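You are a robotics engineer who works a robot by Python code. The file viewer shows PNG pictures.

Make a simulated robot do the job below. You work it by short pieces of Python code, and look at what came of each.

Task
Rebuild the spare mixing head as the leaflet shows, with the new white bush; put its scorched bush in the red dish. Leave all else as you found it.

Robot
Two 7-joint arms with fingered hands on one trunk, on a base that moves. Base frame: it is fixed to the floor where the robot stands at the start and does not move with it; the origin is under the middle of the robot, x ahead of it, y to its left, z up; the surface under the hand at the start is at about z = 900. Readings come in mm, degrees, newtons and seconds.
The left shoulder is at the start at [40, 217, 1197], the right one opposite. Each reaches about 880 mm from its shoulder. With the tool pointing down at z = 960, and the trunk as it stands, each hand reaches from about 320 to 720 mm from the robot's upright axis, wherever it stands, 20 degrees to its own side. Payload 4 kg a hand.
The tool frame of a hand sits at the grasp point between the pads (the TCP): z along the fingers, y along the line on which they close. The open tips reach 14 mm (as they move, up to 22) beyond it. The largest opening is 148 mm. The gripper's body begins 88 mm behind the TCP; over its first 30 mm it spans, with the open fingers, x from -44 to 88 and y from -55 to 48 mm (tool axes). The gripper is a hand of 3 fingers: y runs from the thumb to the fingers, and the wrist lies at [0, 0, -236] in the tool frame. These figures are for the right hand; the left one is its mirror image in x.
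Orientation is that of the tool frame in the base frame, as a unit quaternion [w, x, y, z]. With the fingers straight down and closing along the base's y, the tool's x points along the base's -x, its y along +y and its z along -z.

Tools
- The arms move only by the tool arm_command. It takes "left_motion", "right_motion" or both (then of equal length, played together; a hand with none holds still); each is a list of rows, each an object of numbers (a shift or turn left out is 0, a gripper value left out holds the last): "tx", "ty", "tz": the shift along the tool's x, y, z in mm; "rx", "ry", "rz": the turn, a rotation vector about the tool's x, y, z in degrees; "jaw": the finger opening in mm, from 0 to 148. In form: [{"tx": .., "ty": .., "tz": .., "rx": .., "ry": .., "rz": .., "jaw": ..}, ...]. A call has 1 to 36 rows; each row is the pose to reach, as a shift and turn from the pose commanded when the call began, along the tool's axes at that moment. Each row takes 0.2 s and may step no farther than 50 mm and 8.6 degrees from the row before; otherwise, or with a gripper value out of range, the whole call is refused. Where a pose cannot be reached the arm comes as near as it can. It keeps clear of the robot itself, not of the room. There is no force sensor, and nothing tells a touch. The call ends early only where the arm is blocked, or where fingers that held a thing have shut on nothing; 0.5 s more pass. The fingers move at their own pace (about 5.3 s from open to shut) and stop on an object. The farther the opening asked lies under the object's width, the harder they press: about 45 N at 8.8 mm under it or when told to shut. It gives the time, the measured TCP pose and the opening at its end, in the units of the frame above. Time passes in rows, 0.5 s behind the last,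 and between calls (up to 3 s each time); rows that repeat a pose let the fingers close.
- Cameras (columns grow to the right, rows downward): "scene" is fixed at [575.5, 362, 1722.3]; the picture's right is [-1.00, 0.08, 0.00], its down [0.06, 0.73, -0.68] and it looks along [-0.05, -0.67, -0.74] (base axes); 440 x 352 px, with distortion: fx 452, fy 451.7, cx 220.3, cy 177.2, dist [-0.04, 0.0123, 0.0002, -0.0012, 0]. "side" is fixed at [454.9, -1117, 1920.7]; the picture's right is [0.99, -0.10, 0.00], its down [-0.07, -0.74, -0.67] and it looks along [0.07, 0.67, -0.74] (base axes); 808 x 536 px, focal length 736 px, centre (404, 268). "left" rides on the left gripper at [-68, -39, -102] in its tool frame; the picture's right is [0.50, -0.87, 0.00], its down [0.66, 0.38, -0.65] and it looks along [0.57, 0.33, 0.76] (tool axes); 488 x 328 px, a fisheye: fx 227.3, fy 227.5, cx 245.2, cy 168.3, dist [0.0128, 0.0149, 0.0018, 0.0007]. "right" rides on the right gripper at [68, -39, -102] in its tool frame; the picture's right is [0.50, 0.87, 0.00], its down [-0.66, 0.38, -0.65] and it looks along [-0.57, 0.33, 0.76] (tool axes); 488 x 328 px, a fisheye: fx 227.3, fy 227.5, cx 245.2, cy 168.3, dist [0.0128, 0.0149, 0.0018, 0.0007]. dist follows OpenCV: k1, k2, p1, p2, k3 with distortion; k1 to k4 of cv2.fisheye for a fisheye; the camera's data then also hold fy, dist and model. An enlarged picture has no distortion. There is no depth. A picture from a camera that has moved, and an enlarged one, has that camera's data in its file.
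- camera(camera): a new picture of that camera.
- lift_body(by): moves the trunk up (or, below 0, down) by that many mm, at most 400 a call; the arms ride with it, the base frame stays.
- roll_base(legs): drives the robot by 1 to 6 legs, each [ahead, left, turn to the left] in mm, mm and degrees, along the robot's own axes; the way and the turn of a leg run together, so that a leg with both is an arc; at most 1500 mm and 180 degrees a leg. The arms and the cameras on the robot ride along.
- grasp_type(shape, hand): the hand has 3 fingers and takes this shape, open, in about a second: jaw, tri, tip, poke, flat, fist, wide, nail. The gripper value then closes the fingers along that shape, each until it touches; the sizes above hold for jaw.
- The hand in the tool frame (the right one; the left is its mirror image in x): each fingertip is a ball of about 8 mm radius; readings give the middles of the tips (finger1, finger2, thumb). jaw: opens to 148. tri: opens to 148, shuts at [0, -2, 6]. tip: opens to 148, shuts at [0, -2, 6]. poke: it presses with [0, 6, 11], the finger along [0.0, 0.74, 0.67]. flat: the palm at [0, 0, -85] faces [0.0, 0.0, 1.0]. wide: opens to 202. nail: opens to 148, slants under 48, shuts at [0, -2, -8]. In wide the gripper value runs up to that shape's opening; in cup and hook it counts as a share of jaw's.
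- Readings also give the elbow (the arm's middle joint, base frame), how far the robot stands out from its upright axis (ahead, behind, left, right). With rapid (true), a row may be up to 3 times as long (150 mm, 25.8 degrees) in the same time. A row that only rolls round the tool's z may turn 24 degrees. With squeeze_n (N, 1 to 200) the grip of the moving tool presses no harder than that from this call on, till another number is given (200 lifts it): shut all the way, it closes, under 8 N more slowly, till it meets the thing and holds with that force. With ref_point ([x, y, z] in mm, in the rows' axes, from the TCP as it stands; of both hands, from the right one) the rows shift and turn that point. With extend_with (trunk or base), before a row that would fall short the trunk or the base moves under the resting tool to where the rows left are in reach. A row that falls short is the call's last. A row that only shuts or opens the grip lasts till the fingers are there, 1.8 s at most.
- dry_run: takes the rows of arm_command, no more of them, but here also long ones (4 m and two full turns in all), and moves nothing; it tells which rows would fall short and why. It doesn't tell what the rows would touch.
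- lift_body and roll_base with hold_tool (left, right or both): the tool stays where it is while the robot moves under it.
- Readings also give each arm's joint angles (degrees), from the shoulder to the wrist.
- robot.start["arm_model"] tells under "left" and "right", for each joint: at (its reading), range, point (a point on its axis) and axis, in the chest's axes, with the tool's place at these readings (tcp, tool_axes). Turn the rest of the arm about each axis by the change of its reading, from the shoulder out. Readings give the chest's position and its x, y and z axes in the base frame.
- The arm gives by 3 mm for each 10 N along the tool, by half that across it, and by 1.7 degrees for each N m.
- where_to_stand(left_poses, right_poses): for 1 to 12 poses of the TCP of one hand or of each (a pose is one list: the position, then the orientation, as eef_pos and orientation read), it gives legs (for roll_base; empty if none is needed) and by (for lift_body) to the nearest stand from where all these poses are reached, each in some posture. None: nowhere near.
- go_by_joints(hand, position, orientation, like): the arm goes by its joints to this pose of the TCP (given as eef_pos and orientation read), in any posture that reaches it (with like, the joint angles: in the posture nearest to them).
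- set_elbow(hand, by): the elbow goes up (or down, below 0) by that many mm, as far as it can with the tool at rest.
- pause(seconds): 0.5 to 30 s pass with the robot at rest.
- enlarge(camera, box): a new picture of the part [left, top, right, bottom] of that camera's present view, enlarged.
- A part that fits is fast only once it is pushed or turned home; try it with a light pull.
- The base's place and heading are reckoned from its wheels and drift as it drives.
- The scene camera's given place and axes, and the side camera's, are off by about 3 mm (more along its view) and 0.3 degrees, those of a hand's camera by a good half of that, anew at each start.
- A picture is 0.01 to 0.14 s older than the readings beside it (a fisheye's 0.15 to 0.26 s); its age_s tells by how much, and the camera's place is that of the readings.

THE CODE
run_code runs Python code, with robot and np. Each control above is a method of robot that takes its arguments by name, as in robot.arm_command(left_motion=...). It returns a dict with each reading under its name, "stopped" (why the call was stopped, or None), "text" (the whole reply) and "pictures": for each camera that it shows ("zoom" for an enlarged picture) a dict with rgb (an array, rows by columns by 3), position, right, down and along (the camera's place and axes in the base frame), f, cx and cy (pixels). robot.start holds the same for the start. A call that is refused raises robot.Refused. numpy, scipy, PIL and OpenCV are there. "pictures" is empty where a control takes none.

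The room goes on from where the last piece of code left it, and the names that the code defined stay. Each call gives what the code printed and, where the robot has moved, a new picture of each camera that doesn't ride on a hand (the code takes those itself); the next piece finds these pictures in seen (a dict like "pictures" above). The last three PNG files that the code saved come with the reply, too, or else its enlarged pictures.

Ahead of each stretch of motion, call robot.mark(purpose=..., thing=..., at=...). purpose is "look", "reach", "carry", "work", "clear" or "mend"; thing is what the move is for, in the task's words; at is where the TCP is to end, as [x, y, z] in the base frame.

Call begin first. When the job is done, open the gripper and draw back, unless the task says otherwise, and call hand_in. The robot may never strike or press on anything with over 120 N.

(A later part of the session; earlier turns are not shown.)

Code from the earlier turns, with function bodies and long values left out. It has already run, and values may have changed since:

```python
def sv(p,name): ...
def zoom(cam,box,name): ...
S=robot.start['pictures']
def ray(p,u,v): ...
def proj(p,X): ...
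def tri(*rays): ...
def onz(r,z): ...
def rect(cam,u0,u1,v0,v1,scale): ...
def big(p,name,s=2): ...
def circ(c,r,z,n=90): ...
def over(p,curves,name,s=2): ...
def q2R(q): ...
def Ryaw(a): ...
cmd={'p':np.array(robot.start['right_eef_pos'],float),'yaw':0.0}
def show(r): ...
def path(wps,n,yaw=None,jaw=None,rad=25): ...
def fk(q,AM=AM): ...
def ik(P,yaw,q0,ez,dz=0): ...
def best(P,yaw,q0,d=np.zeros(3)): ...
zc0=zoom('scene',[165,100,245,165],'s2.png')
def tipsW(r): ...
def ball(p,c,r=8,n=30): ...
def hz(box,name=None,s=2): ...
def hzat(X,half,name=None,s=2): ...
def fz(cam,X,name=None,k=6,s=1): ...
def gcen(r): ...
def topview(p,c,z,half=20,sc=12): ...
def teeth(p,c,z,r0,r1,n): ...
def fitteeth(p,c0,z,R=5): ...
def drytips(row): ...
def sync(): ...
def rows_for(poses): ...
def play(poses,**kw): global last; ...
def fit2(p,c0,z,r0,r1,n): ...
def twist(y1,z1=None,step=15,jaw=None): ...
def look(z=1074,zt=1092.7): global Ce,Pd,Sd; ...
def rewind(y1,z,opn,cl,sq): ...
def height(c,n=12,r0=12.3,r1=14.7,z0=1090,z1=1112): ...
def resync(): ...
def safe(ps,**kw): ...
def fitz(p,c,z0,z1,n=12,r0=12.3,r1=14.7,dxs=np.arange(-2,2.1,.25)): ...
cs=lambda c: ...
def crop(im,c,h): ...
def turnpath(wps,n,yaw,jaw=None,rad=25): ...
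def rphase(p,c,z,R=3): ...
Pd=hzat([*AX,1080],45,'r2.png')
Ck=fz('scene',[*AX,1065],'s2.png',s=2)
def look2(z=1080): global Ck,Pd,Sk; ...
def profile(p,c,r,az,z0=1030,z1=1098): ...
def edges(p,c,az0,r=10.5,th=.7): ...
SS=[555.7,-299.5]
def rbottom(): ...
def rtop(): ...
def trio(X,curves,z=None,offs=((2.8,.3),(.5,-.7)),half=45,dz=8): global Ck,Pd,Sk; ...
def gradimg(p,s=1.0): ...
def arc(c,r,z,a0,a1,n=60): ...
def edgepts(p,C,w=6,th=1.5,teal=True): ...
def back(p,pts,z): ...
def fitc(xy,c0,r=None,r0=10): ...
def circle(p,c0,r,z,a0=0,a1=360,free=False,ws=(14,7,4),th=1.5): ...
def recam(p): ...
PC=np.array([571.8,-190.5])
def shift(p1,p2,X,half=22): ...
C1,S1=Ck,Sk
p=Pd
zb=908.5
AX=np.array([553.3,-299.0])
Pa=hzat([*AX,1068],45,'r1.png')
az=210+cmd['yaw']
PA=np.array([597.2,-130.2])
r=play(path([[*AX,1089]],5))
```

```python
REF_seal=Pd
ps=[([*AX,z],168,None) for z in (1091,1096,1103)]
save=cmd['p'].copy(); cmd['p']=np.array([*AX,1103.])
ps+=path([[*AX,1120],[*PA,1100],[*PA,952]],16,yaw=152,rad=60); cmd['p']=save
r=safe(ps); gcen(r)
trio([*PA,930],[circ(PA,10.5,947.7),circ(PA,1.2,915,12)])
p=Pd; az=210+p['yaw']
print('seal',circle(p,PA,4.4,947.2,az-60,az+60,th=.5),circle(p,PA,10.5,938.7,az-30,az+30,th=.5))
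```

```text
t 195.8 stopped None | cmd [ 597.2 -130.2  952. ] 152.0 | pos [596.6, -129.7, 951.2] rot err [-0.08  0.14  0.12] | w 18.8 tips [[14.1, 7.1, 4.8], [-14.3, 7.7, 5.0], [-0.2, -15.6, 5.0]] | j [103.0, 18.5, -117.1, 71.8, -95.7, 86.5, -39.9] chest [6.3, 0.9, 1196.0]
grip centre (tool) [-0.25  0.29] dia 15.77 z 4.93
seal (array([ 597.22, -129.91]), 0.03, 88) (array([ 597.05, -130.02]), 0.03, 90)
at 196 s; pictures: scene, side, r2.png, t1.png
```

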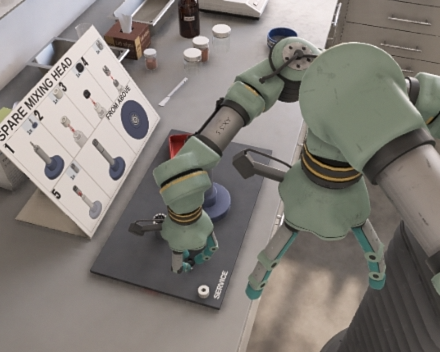

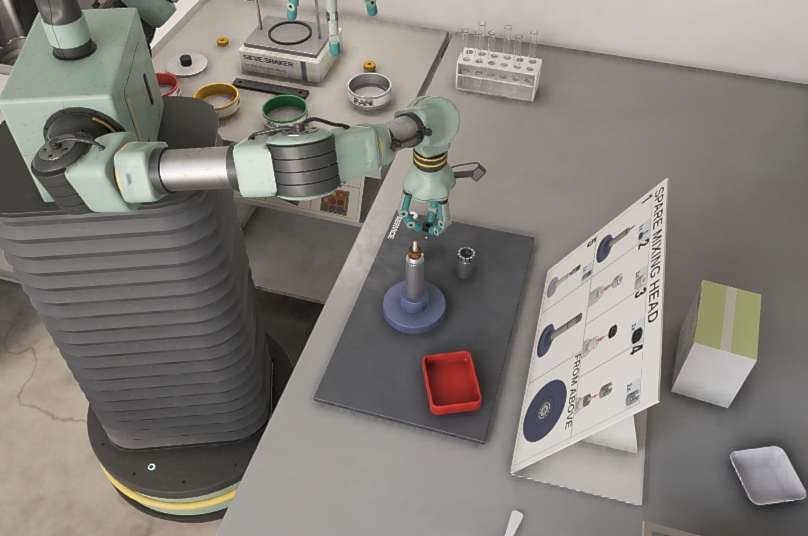

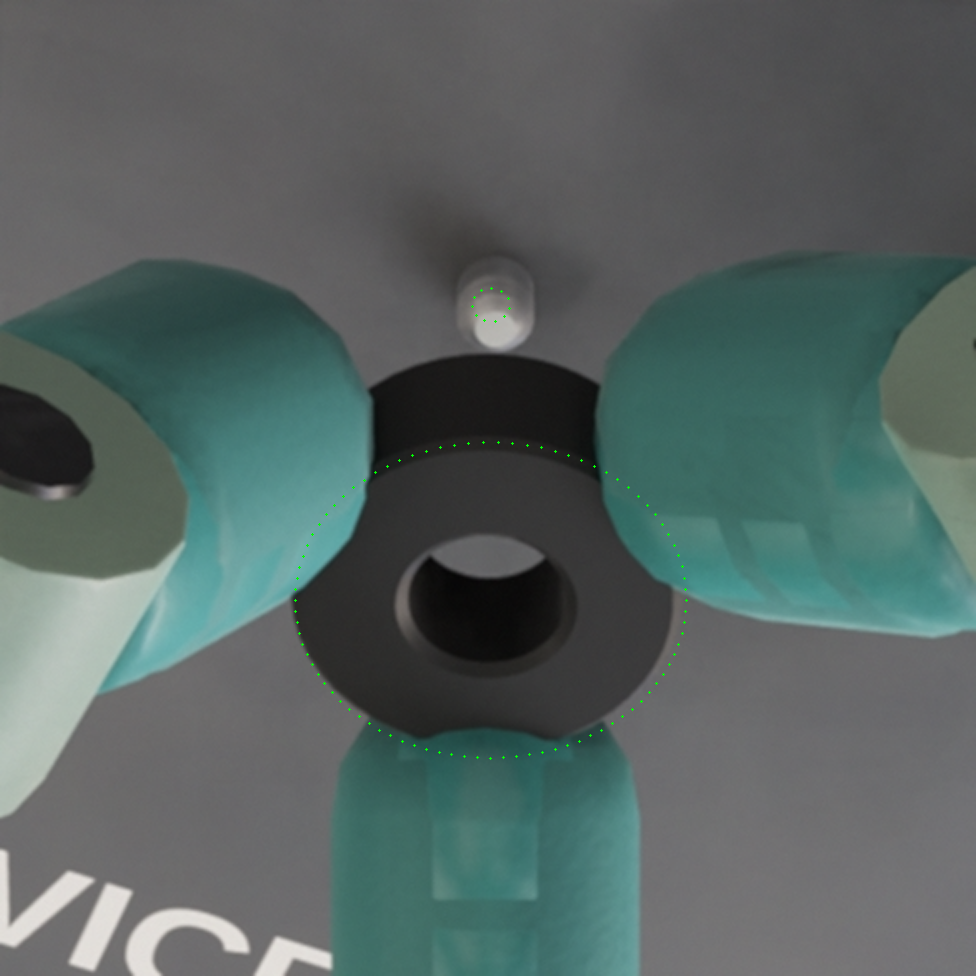

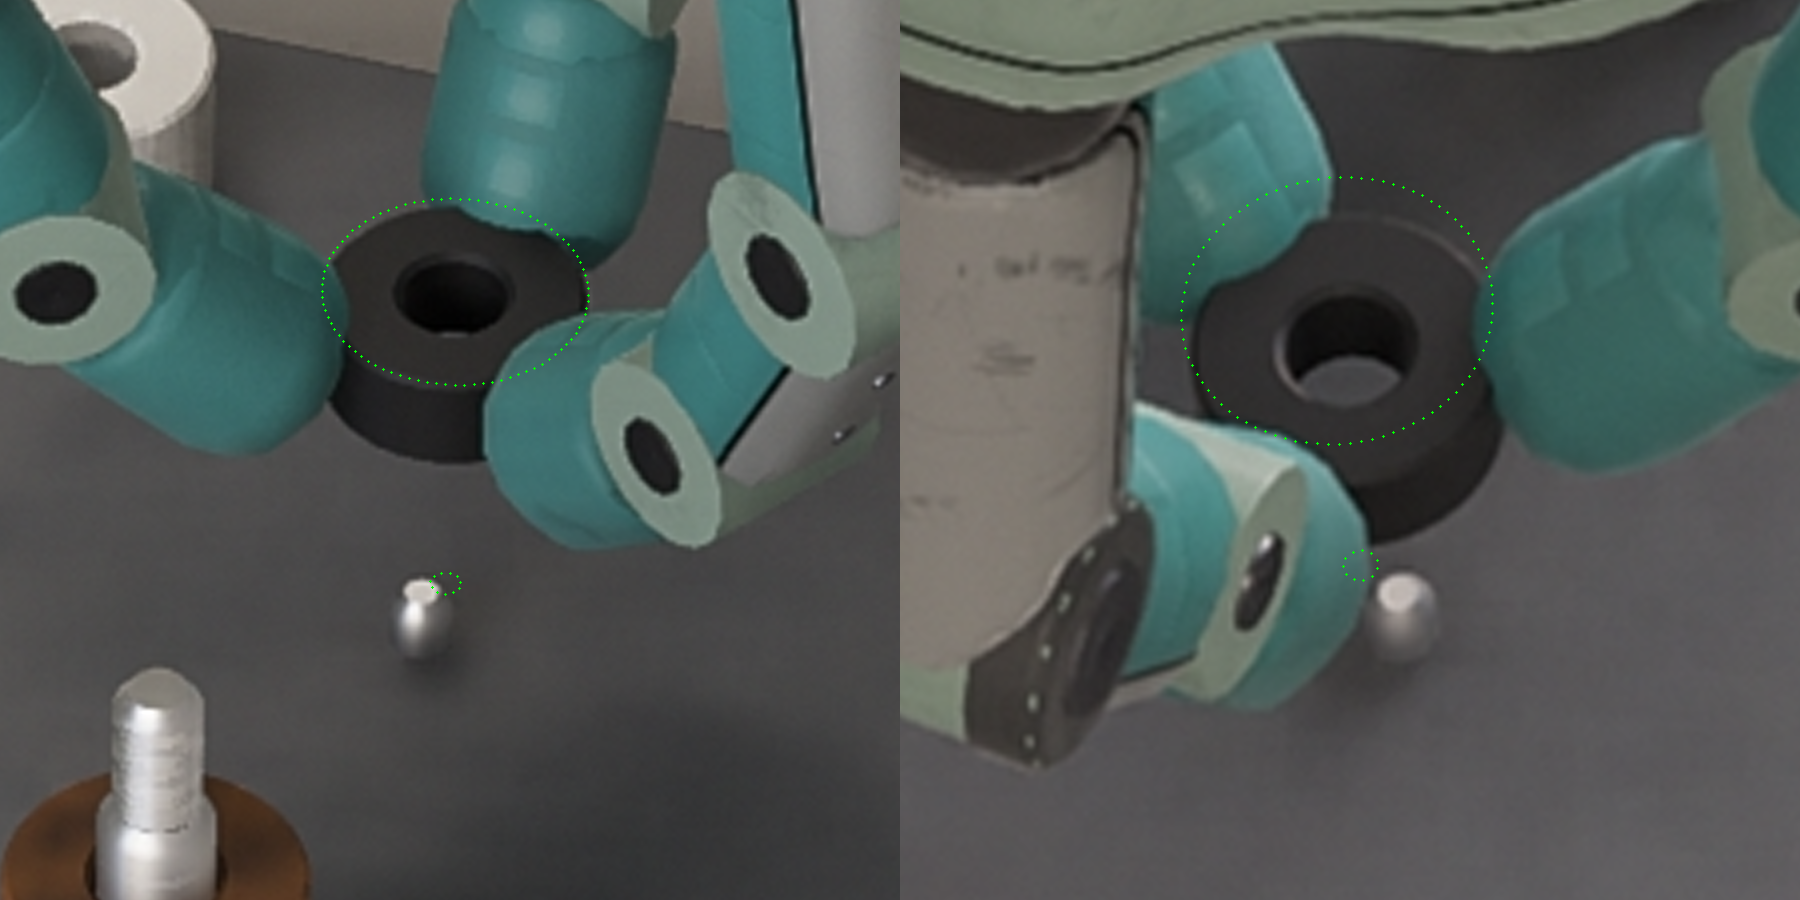

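```python
PA=np.array([595.3,-130.6])
r=play(path([[*PA,938],[*PA,925.7]],6,rad=8)); gcen(r)
robot.mark(purpose='clear',thing='black seal ring',at=[*PA,926])
r=play([([*PA,925.7],152,32)]); gcen(r)
trio([*PA,918],[circ(PA,10.5,919),circ(PA,1.2,915,12)],dz=2)
p=Pd; az=210+p['yaw']; SEAL_PARK=Pd
print('seal',circle(p,PA,4.4,918.5,az-60,az+60,th=.5))
Sd=fz('side',[595,-470,925],'s1.png')
```

```text
t 197.4 stopped None | cmd [ 595.3 -130.6  925.7] 152.0 | pos [595.0, -131.2, 926.9] rot err [-0.08  0.14 -0.02] | w 18.8 tips [[14.1, 7.1, 4.8], [-14.3, 7.7, 5.0], [-0.2, -15.6, 5.0]] | j [100.5, 18.8, -117.4, 72.2, -96.8, 84.0, -38.3] chest [6.3, 0.9, 1196.0]
grip centre (tool) [-0.25  0.29] dia 15.77 z 4.93
t 198.5 stopped None | cmd [ 595.3 -130.6  925.7] 152.0 | pos [595.0, -131.2, 927.0] rot err [-0.08  0.14 -0.02] | w 32.9 tips [[20.5, 11.9, 5.5], [-20.7, 11.3, 4.6], [0.0, -23.9, 4.5]] | j [100.5, 18.8, -117.4, 72.3, -96.8, 84.0, -38.3] chest [6.2, 0.9, 1196.0]
grip centre (tool) [ 0.07 -0.17] dia 31.46 z 4.87
seal (array([ 595.59, -130.21]), 0.05, 83)
at 199 s; pictures: scene, side, r2.png, t1.png, s1.png
```

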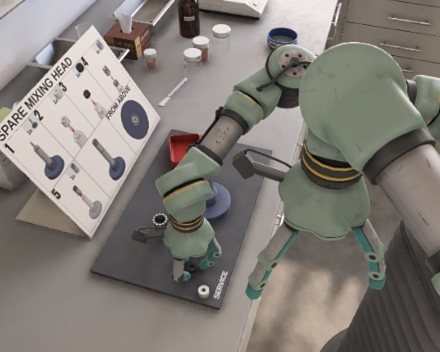

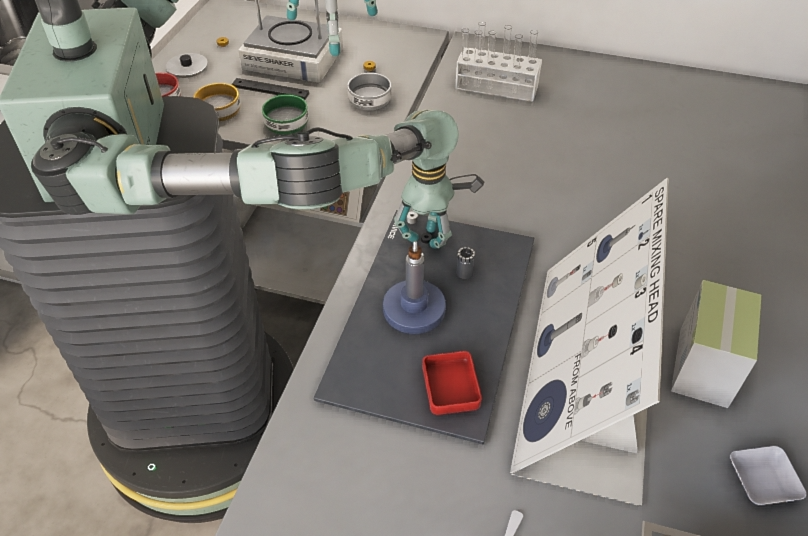

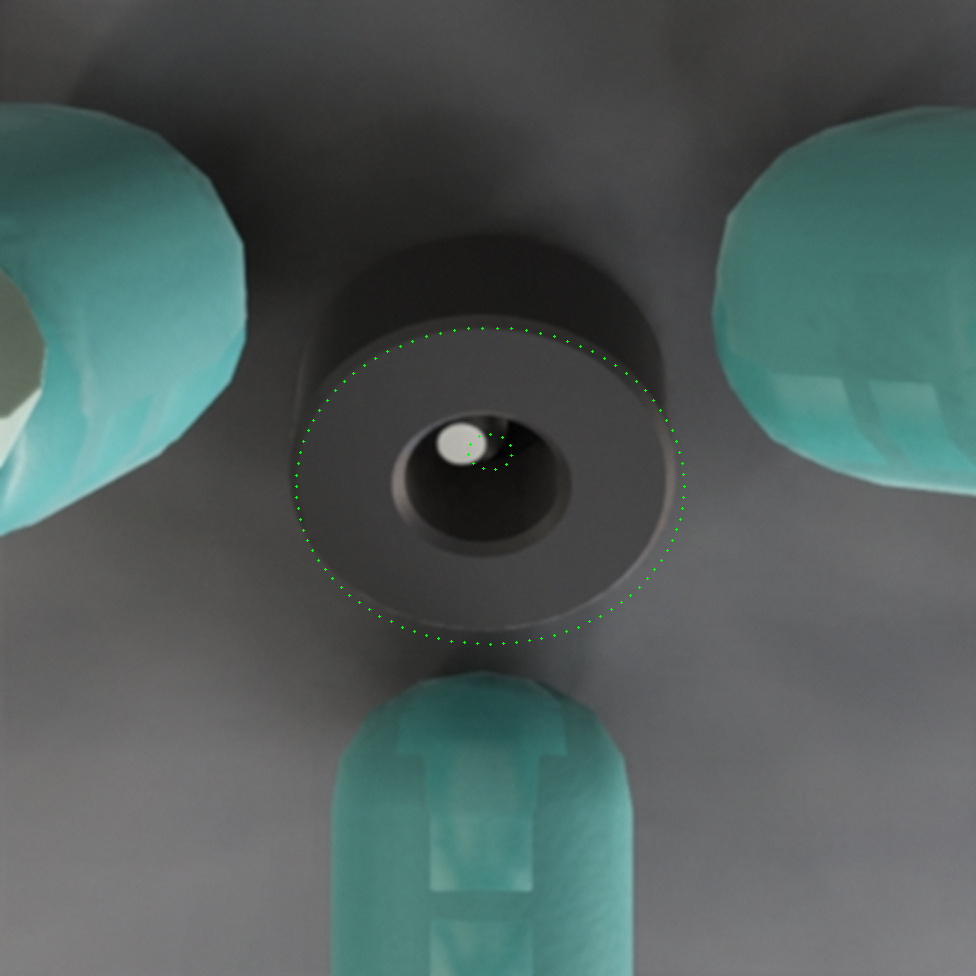

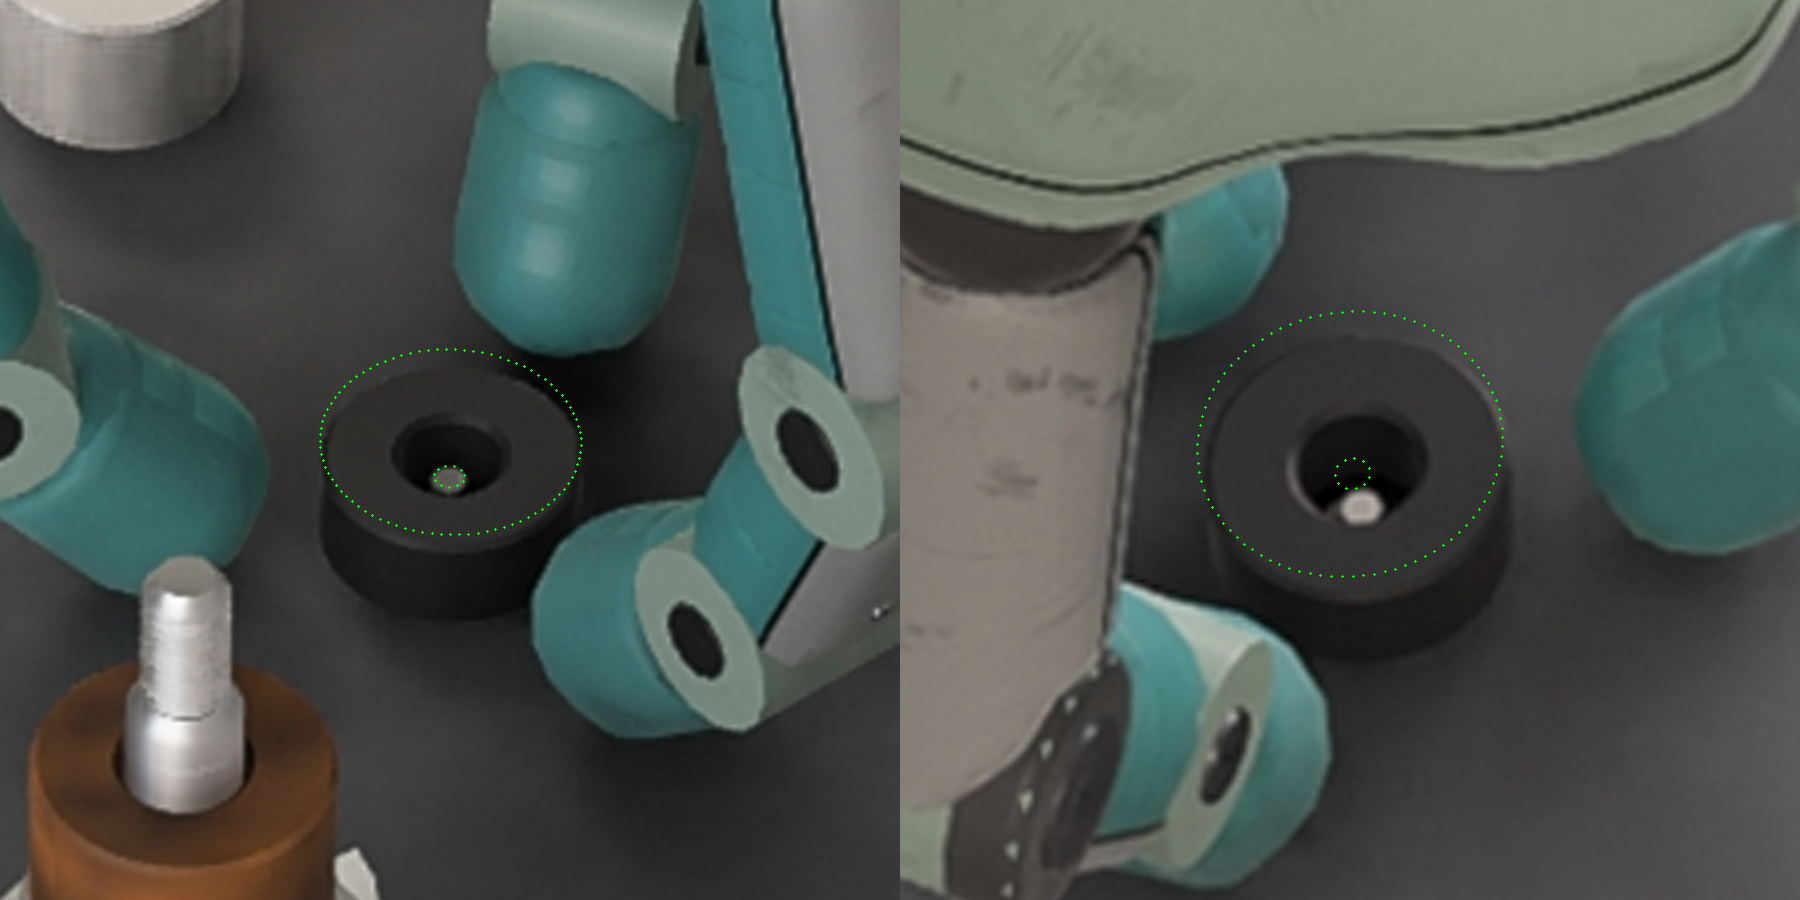

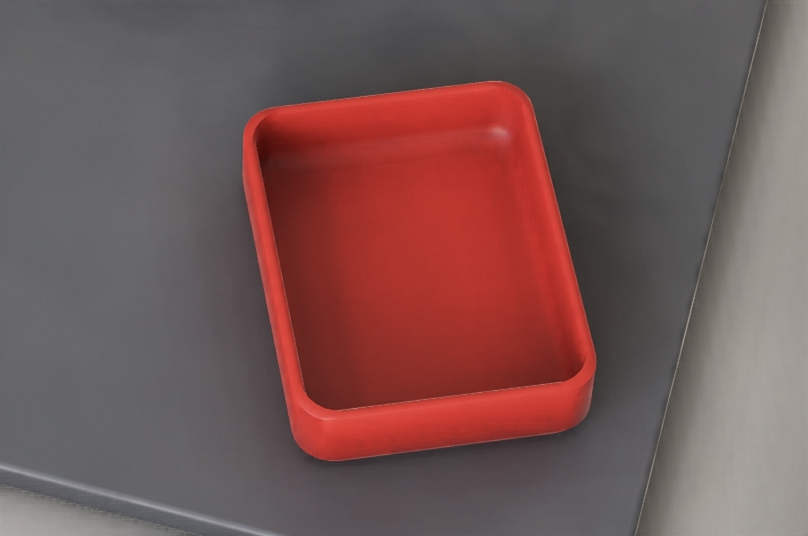

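```python
for z in (928,931,934):
    A=np.array([onz(ray(Sd,*q),z)[:2] for q in [(257,113),(523,88),(588,372),(312,415)]])
    B=np.array([onz(ray(zc0,*(np.array(q)/2.5)),z)[:2] for q in [(103,832),(462,457),(78,490)]])
    print(z,A.round(1).tolist(),B.round(1).tolist())
print('wall',[onz(ray(Sd,450,404),z)[:2] for z in (928,931,934)],onz(ray(Sd,448,447),909.5)[:2])
print('inner',[onz(ray(Sd,*q),931)[:2] for q in [(281,255),(553,228),(385,101),(450,395)]])
robot.mark(purpose='reach',thing='scorched bush',at=[*AX,1066])
r=safe(path([[*PA,1110],[*AX,1120],[*AX,1066]],18,yaw=168,jaw=32,rad=45)); gcen(r)
Pa=hzat([*AX,1060],45,'r1.png'); az=210+cmd['yaw']; print('shoulder',circle(Pa,AX,15,1038.5,az-60,az+60))
r=play([([*AX,1066],168,12)]*2,squeeze_n=7); gcen(r)
robot.mark(purpose='carry',thing='scorched bush: lift it off the shaft and put it in the red dish',at=[585,-469,934])
r=play(path([[*AX,1082]],5)); gcen(r)
trio([*AX,1066],[circ(AX,10.5,1078),circ(AX,15,1038.7)],dz=6)
```

```text
928 [[560.7, -416.3], [634.7, -415.3], [637.0, -507.2], [563.4, -512.8]] [[632.6, -425.7], [562.3, -522.7], [636.8, -519.1]]
931 [[560.4, -418.4], [634.2, -417.5], [636.5, -509.1], [563.1, -514.6]] [[632.4, -422.7], [562.4, -519.3], [636.6, -515.7]]
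934 [[560.1, -420.5], [633.7, -419.6], [635.9, -510.9], [562.8, -516.5]] [[632.2, -419.8], [562.4, -516.0], [636.4, -512.4]]
wall [array([ 599.62, -513.16]), array([ 599.18, -514.98]), array([ 598.74, -516.81])] [ 599.83 -514.82]
inner [array([ 561.2 , -464.91]), array([ 634.81, -463.74]), array([ 595.81, -417.96]), array([ 599.59, -512.3 ])]
t 203.0 stopped None | cmd [ 553.3 -299.  1066. ] 168.0 | pos [555.0, -300.9, 1065.0] rot err [0.24 0.09 0.07] | w 33.2 tips [[20.5, 11.9, 5.5], [-20.7, 11.3, 4.6], [0.0, -23.9, 4.5]] | j [120.0, 40.2, -122.2, 82.5, -96.0, 98.3, -73.8] chest [5.9, -1.2, 1196.6]
grip centre (tool) [ 0.07 -0.17] dia 31.46 z 4.87
shoulder (array([ 551.65, -298.17]), 0.02, 90)
t 204.5 stopped None | cmd [ 553.3 -299.  1066. ] 168.0 | pos [554.6, -300.8, 1065.5] rot err [0.24 0.09 0.07] | w 18.7 tips [[13.8, 8.1, 4.6], [-15.0, 7.3, 5.0], [-0.1, -17.4, 4.9]] | j [120.1, 40.2, -122.2, 82.6, -96.0, 98.3, -73.7] chest [5.9, -1.2, 1196.6]
grip centre (tool) [-0.37 -0.72] dia 17.37 z 4.83
t 205.9 stopped None | cmd [ 553.3 -299.  1082. ] 168.0 | pos [553.1, -299.2, 1081.8] rot err [ 0.23 -0.02 -0.06] | w 18.6 tips [[13.8, 8.1, 4.6], [-13.7, 8.0, 5.7], [-0.5, -16.6, 5.7]] | j [121.8, 39.9, -122.3, 82.0, -95.7, 100.2, -75.0] chest [6.0, -1.3, 1196.6]
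grip centre (tool) [ 0.08 -0.45] dia 16.33 z 5.33
at 206 s; pictures: scene, side, r1.png, r2.png, t1.png
```

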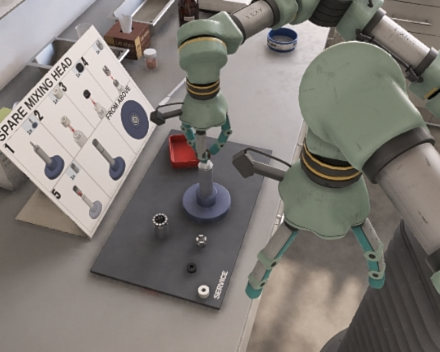

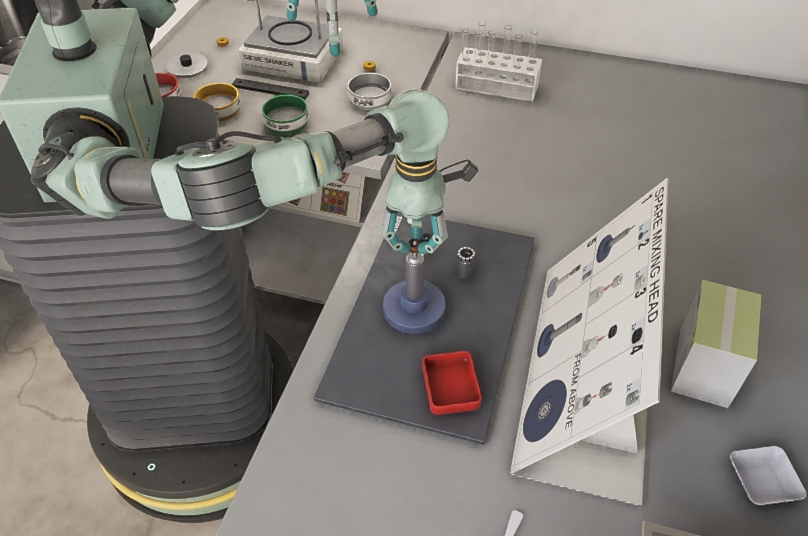

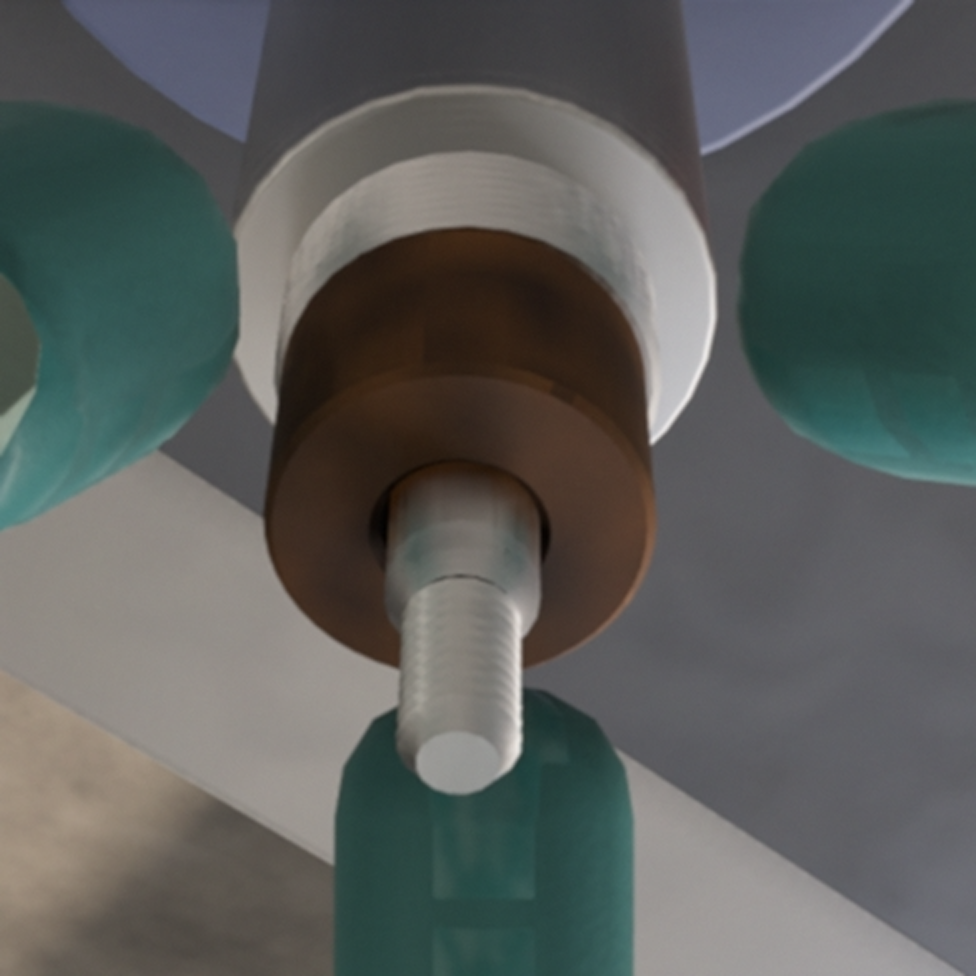

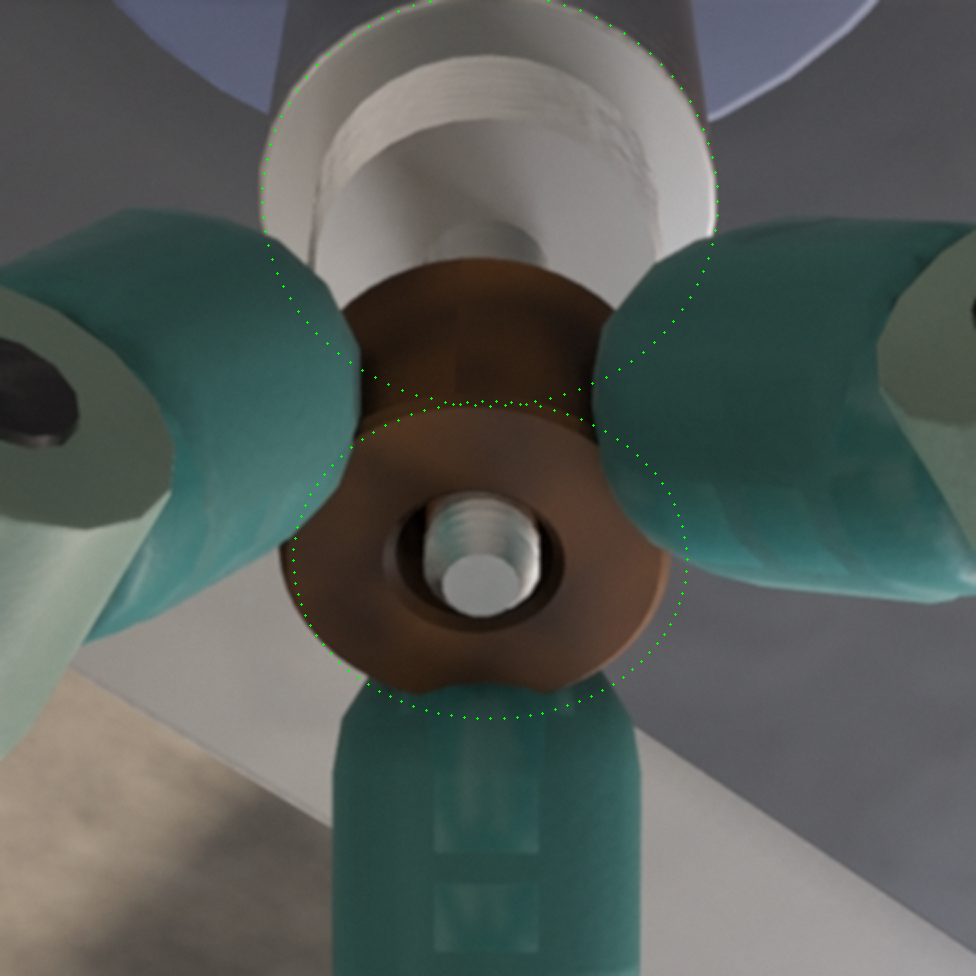

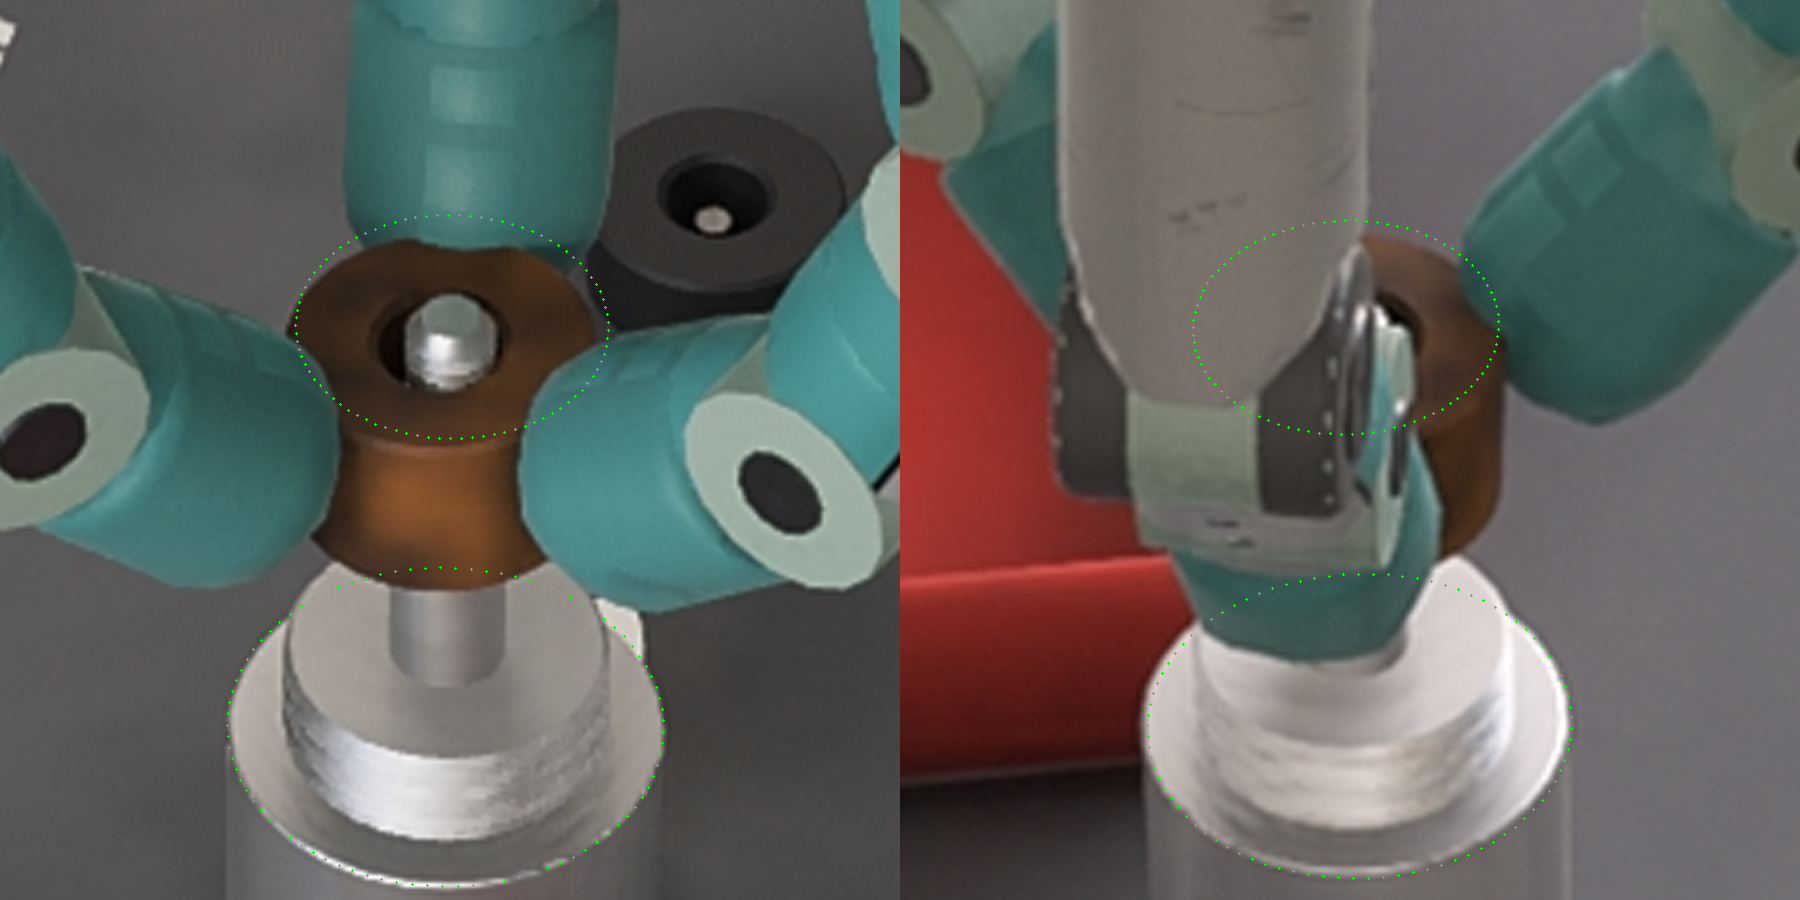

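```python
PD=np.array([601.5,-467])
ps=[([*AX,z],168,None) for z in (1085,1091,1099,1108)]
save=cmd['p'].copy(); cmd['p']=np.array([*AX,1108.])
ps+=path([[*AX,1124],[*PD,1090],[*PD,945]],16,yaw=151,rad=60); cmd['p']=save
robot.mark(purpose='carry',thing='scorched bush: put it in the red dish',at=[*PD,933])
r=safe(ps); gcen(r)
Hh=robot.camera(camera='right')['pictures']['right']; big(Hh,'h1.png')
Sd=fz('side',[595,-470,935],'s1.png'); Cd=fz('scene',[595,-470,935],'s2.png',s=2)
```

```text
t 210.5 stopped None | cmd [ 601.5 -467.   945. ] 151.0 | pos [600.8, -466.7, 943.4] rot err [0.17 0.19 0.04] | w 18.4 tips [[12.5, 7.0, 4.7], [-15.7, 7.3, 5.8], [-0.5, -16.6, 5.7]] | j [100.6, 43.0, -121.0, 49.3, -95.6, 92.5, -86.9] chest [6.1, -1.7, 1196.2]
grip centre (tool) [-1.68 -0.57] dia 16.15 z 5.4
at 210 s; pictures: scene, side, h1.png, s1.png, s2.png
```

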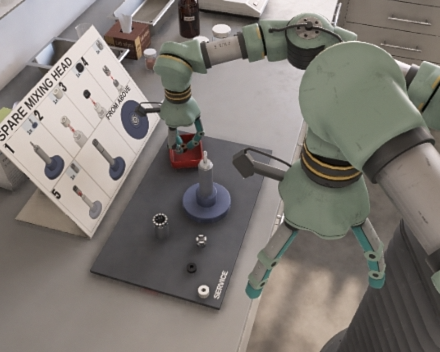

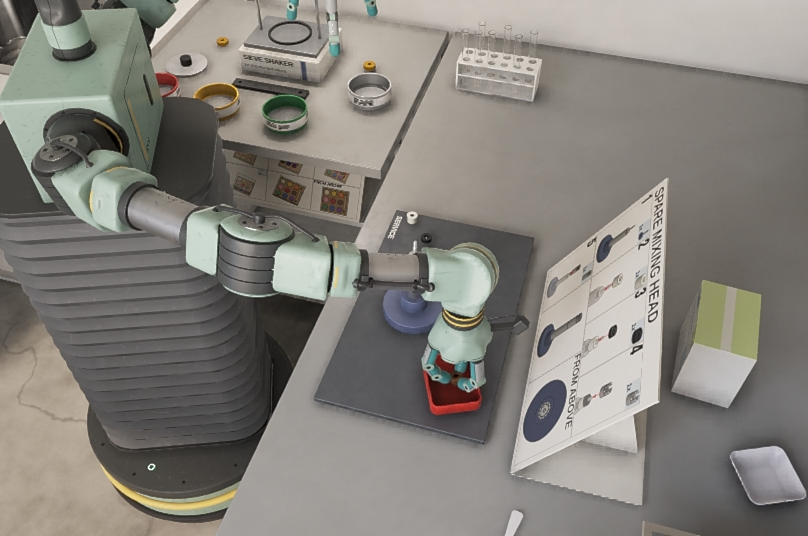

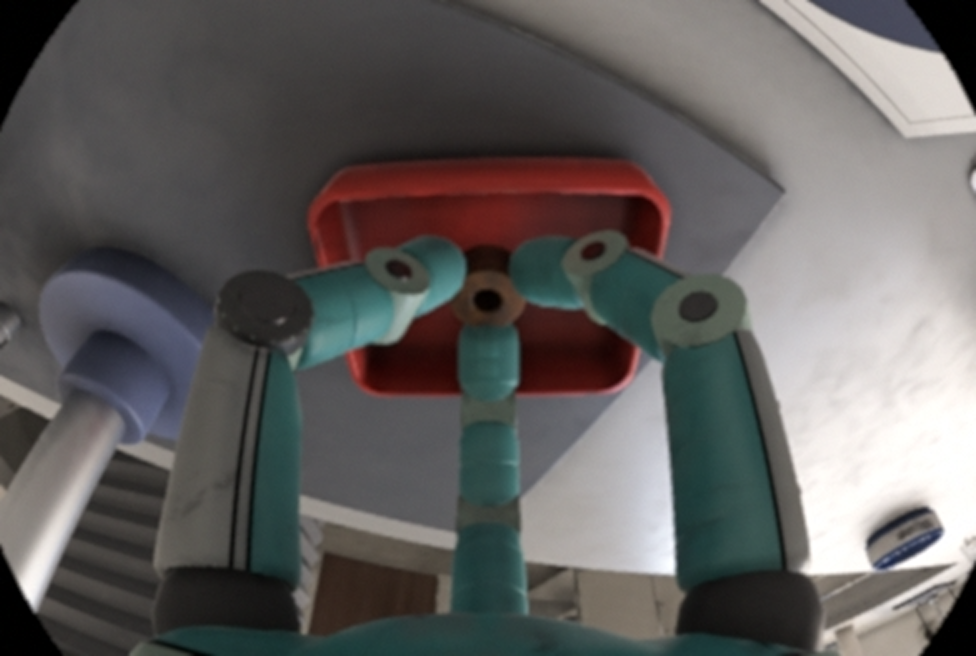

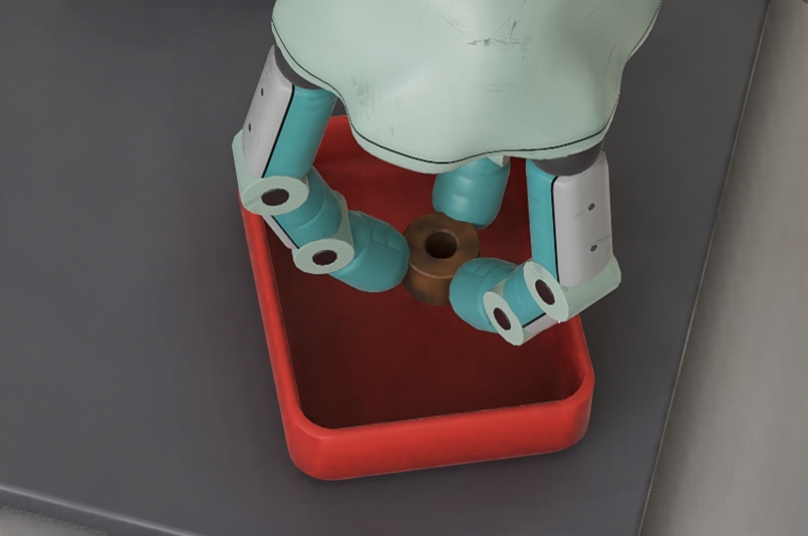

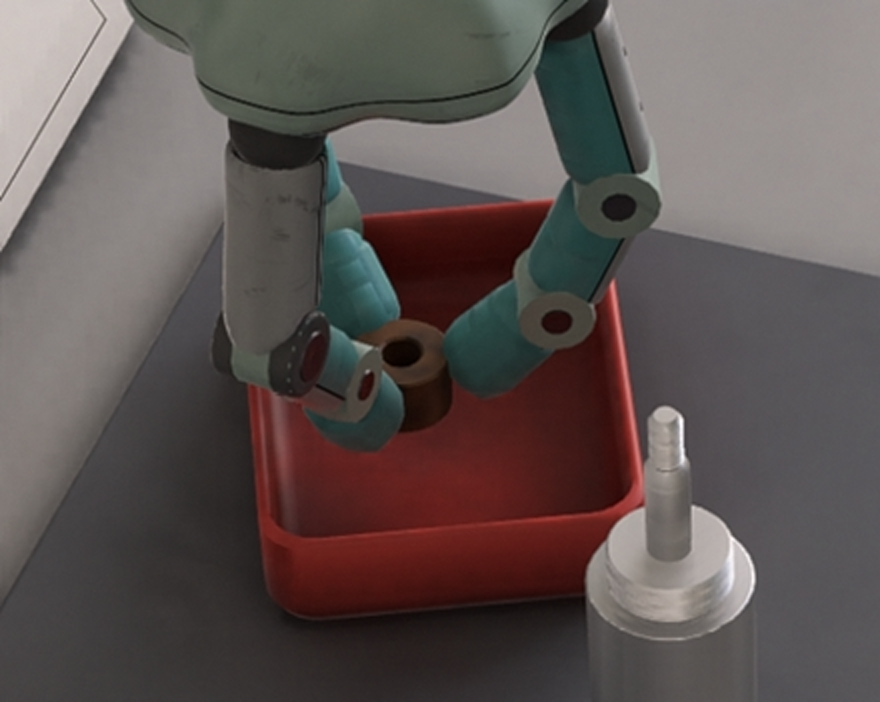

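```python
r=play(path([[*PD,934]],3))
robot.mark(purpose='clear',thing='scorched bush',at=[*PD,934])
r=play([([*PD,934],151,28)]); gcen(r)
assert r['right_grip_width']>25
PW=np.array([573.9,-73.5])
robot.mark(purpose='reach',thing='new white bush',at=[*PW,927])
ps=path([[*PD,1000],[600,-420,1125],[585,-190,1125],[*PW,1010],[*PW,948]],24,yaw=168,rad=60)
ps=[(p,y,28 if i<5 else 34) for i,(p,y,j) in enumerate(ps)]
r=safe(ps); gcen(r)
trio([*PW,925],[circ(PW,10.5,924),circ(PW,4.4,924,30)],dz=4)
p=Pd; az=210+p['yaw']; print('bush',circle(p,PW,10.5,923.6,az+100,az+260,free=True,ws=(20,8,4)))
Sd=fz('side',[595,-470,925],'s1.png')
```

```text
t 211.4 stopped None | cmd [ 601.5 -467.   934. ] 151.0 | pos [602.1, -467.9, 932.4] rot err [ 0.17  0.19 -0.07] | w 18.4 tips [[12.5, 7.0, 4.7], [-15.7, 7.3, 5.8], [-0.5, -16.6, 5.7]] | j [99.2, 43.0, -120.6, 49.0, -95.4, 91.3, -86.6] chest [6.2, -1.7, 1196.2]
t 212.5 stopped None | cmd [ 601.5 -467.   934. ] 151.0 | pos [602.0, -467.7, 932.3] rot err [0.17 0.19 0.04] | w 27.3 tips [[19.4, 9.7, 5.9], [-19.3, 11.4, 5.9], [0.1, -22.0, 5.8]] | j [99.2, 43.0, -120.6, 49.0, -95.4, 91.3, -86.6] chest [6.1, -1.7, 1196.2]
grip centre (tool) [-0.41  0.04] dia 28.09 z 5.87
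t 218.2 stopped None | cmd [573.9 -73.5 948. ] 168.0 | pos [573.1, -73.2, 948.7] rot err [-0.2   0.25 -0.29] | w 33.4 tips [[22.1, 12.5, 5.9], [-21.9, 14.1, 6.0], [0.5, -25.1, 5.0]] | j [100.7, 14.7, -111.4, 75.5, -101.3, 89.4, -47.3] chest [5.8, 0.2, 1195.6]
grip centre (tool) [-0.37  0.4 ] dia 35.04 z 5.63
Traceback (most recent call last):
  File "code59", line 12, in <module>
    p=Pd; az=210+p['yaw']; print('bush',circle(p,PW,10.5,923.6,az+100,az+260,free=True,ws=(20,8,4)))
                                        ~~~~~~^^^^^^^^^^^^^^^^^^^^^^^^^^^^^^^^^^^^^^^^^^^^^^^^^^^^^
  File "code48", line 31, in circle
    pts=edgepts(p,arc(c,rr,z,a0,a1,90),w,th); x,e,n=fitc(back(p,pts,z),c,None if free else r,rr); c=x[:2]
                                                    ~~~~^^^^^^^^^^^^^^^^^^^^^^^^^^^^^^^^^^^^^^^^
  File "code48", line 25, in fitc
    s=least_squares(lambda x:np.linalg.norm(xy-x[:2],axis=1)-x[2],[c0[0],c0[1],r0],loss='cauchy',f_scale=.12)
  File "code48", line 25, in <lambda>
    s=least_squares(lambda x:np.linalg.norm(xy-x[:2],axis=1)-x[2],[c0[0],c0[1],r0],loss='cauchy',f_scale=.12)
                                            ~~^~~~~~
ValueError: operands could not be broadcast together with shapes (0,) (2,)
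at 218 s; pictures: scene, side, r2.png, t1.png
```

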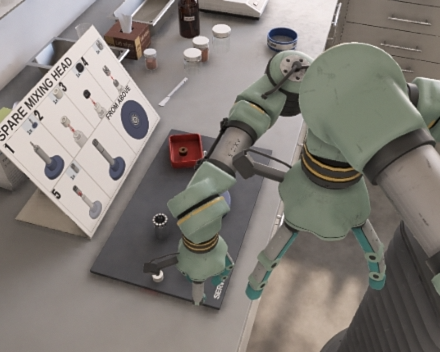

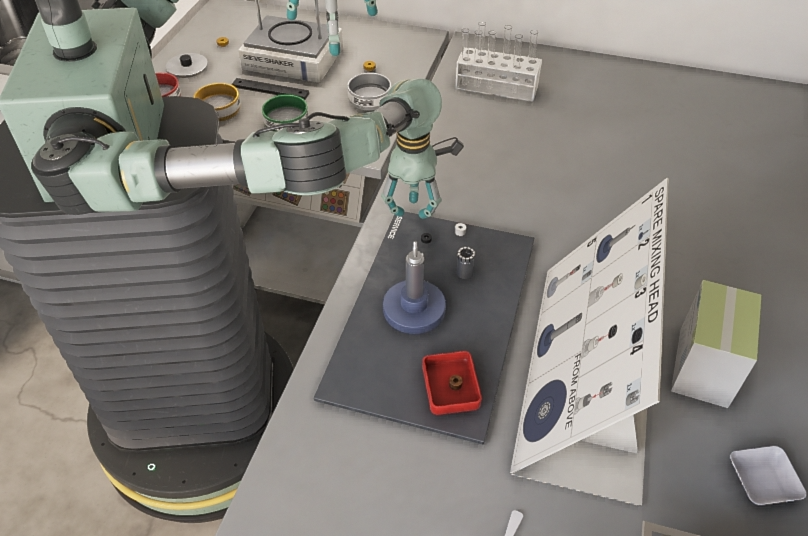

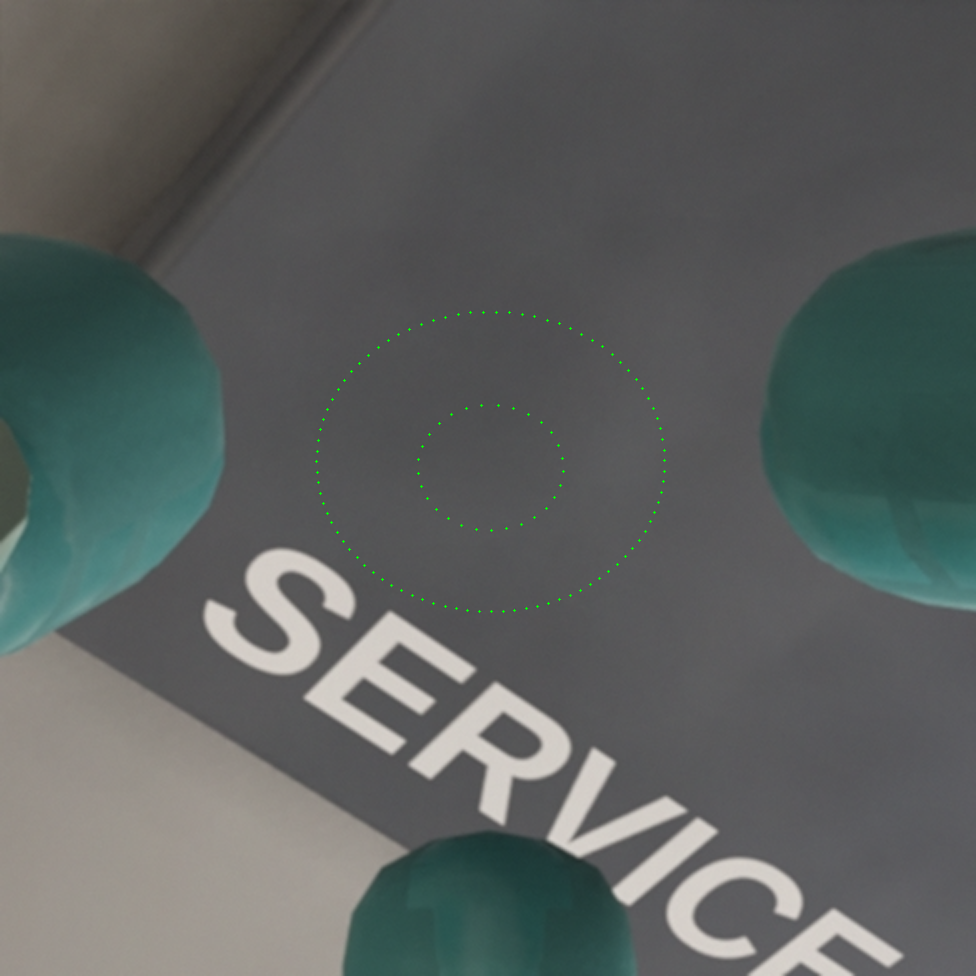

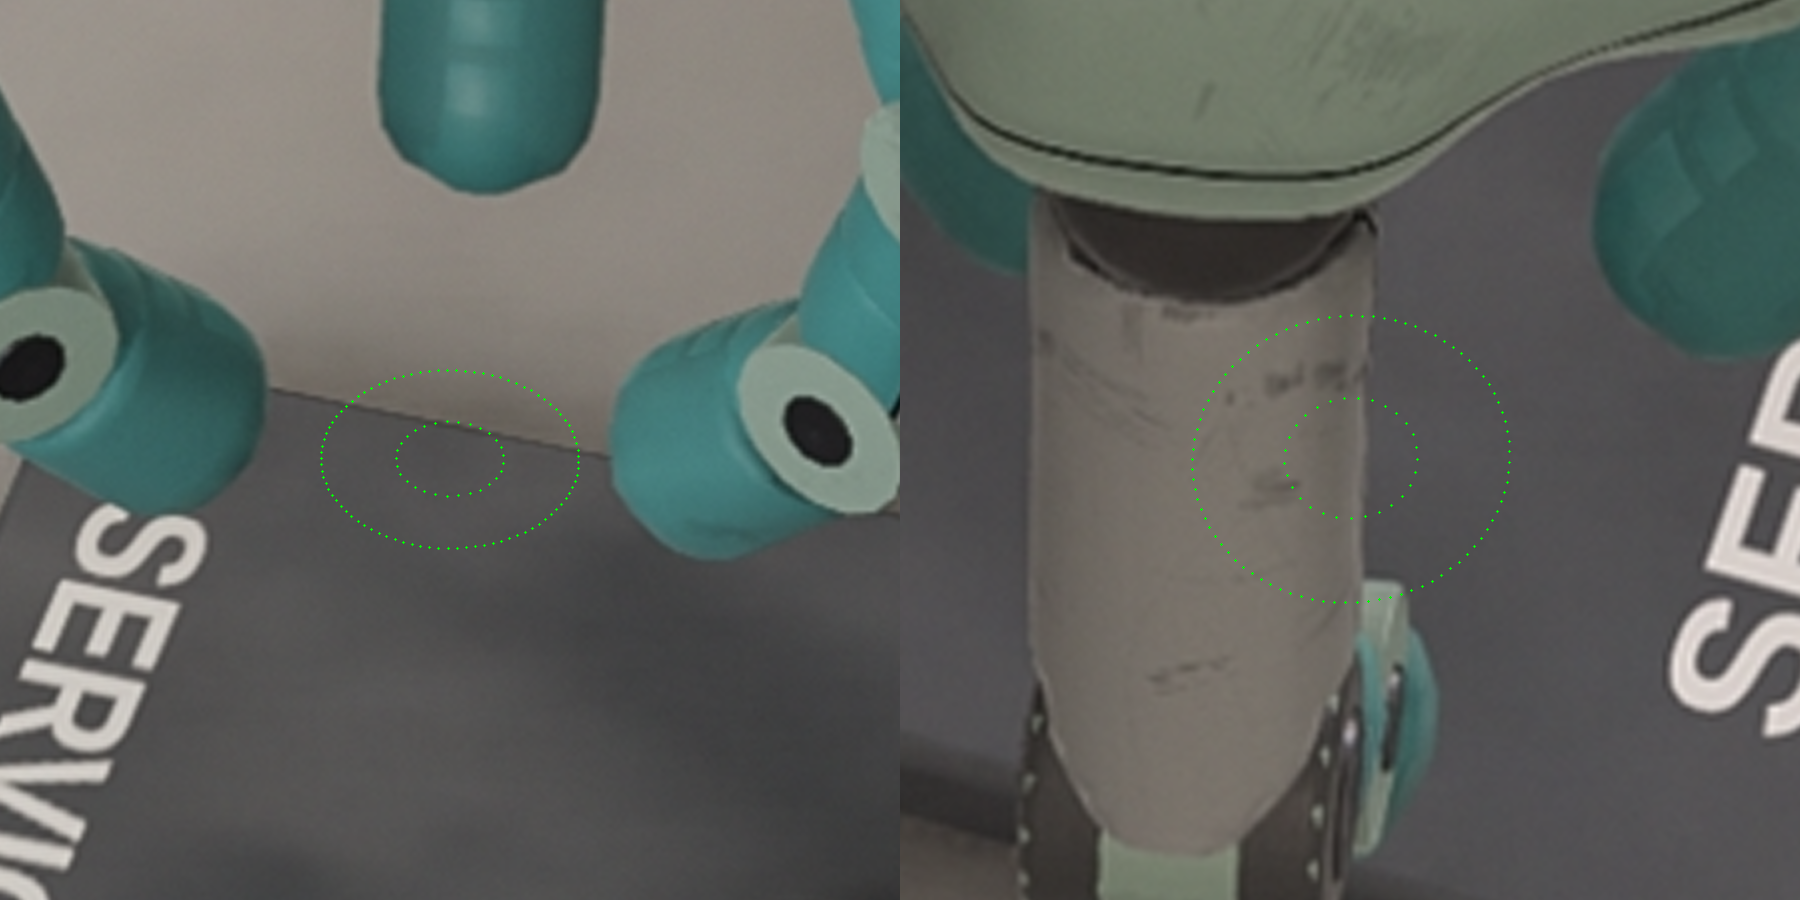

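```python
X=onz(ray(S['side'],461,227),923); print(X)
Sw=fz('side',X+[-20,-40,0],'s1.png'); Cw=fz('scene',X,'s2.png',s=2)
Hh=robot.camera(camera='right')['pictures']['right']; big(Hh,'h1.png')
Sk=fz('side',[553,-300,1065]); print('stand side',circle(Sk,SS,15,1039,263-120,263+120,free=True,ws=(3,2)))
```

```text
[ 667.21 -116.69  923.  ]
stand side (array([ 556.13, -299.32,   14.92]), 0.09, 79)
at 218 s; pictures: s1.png, s2.png, h1.png
```

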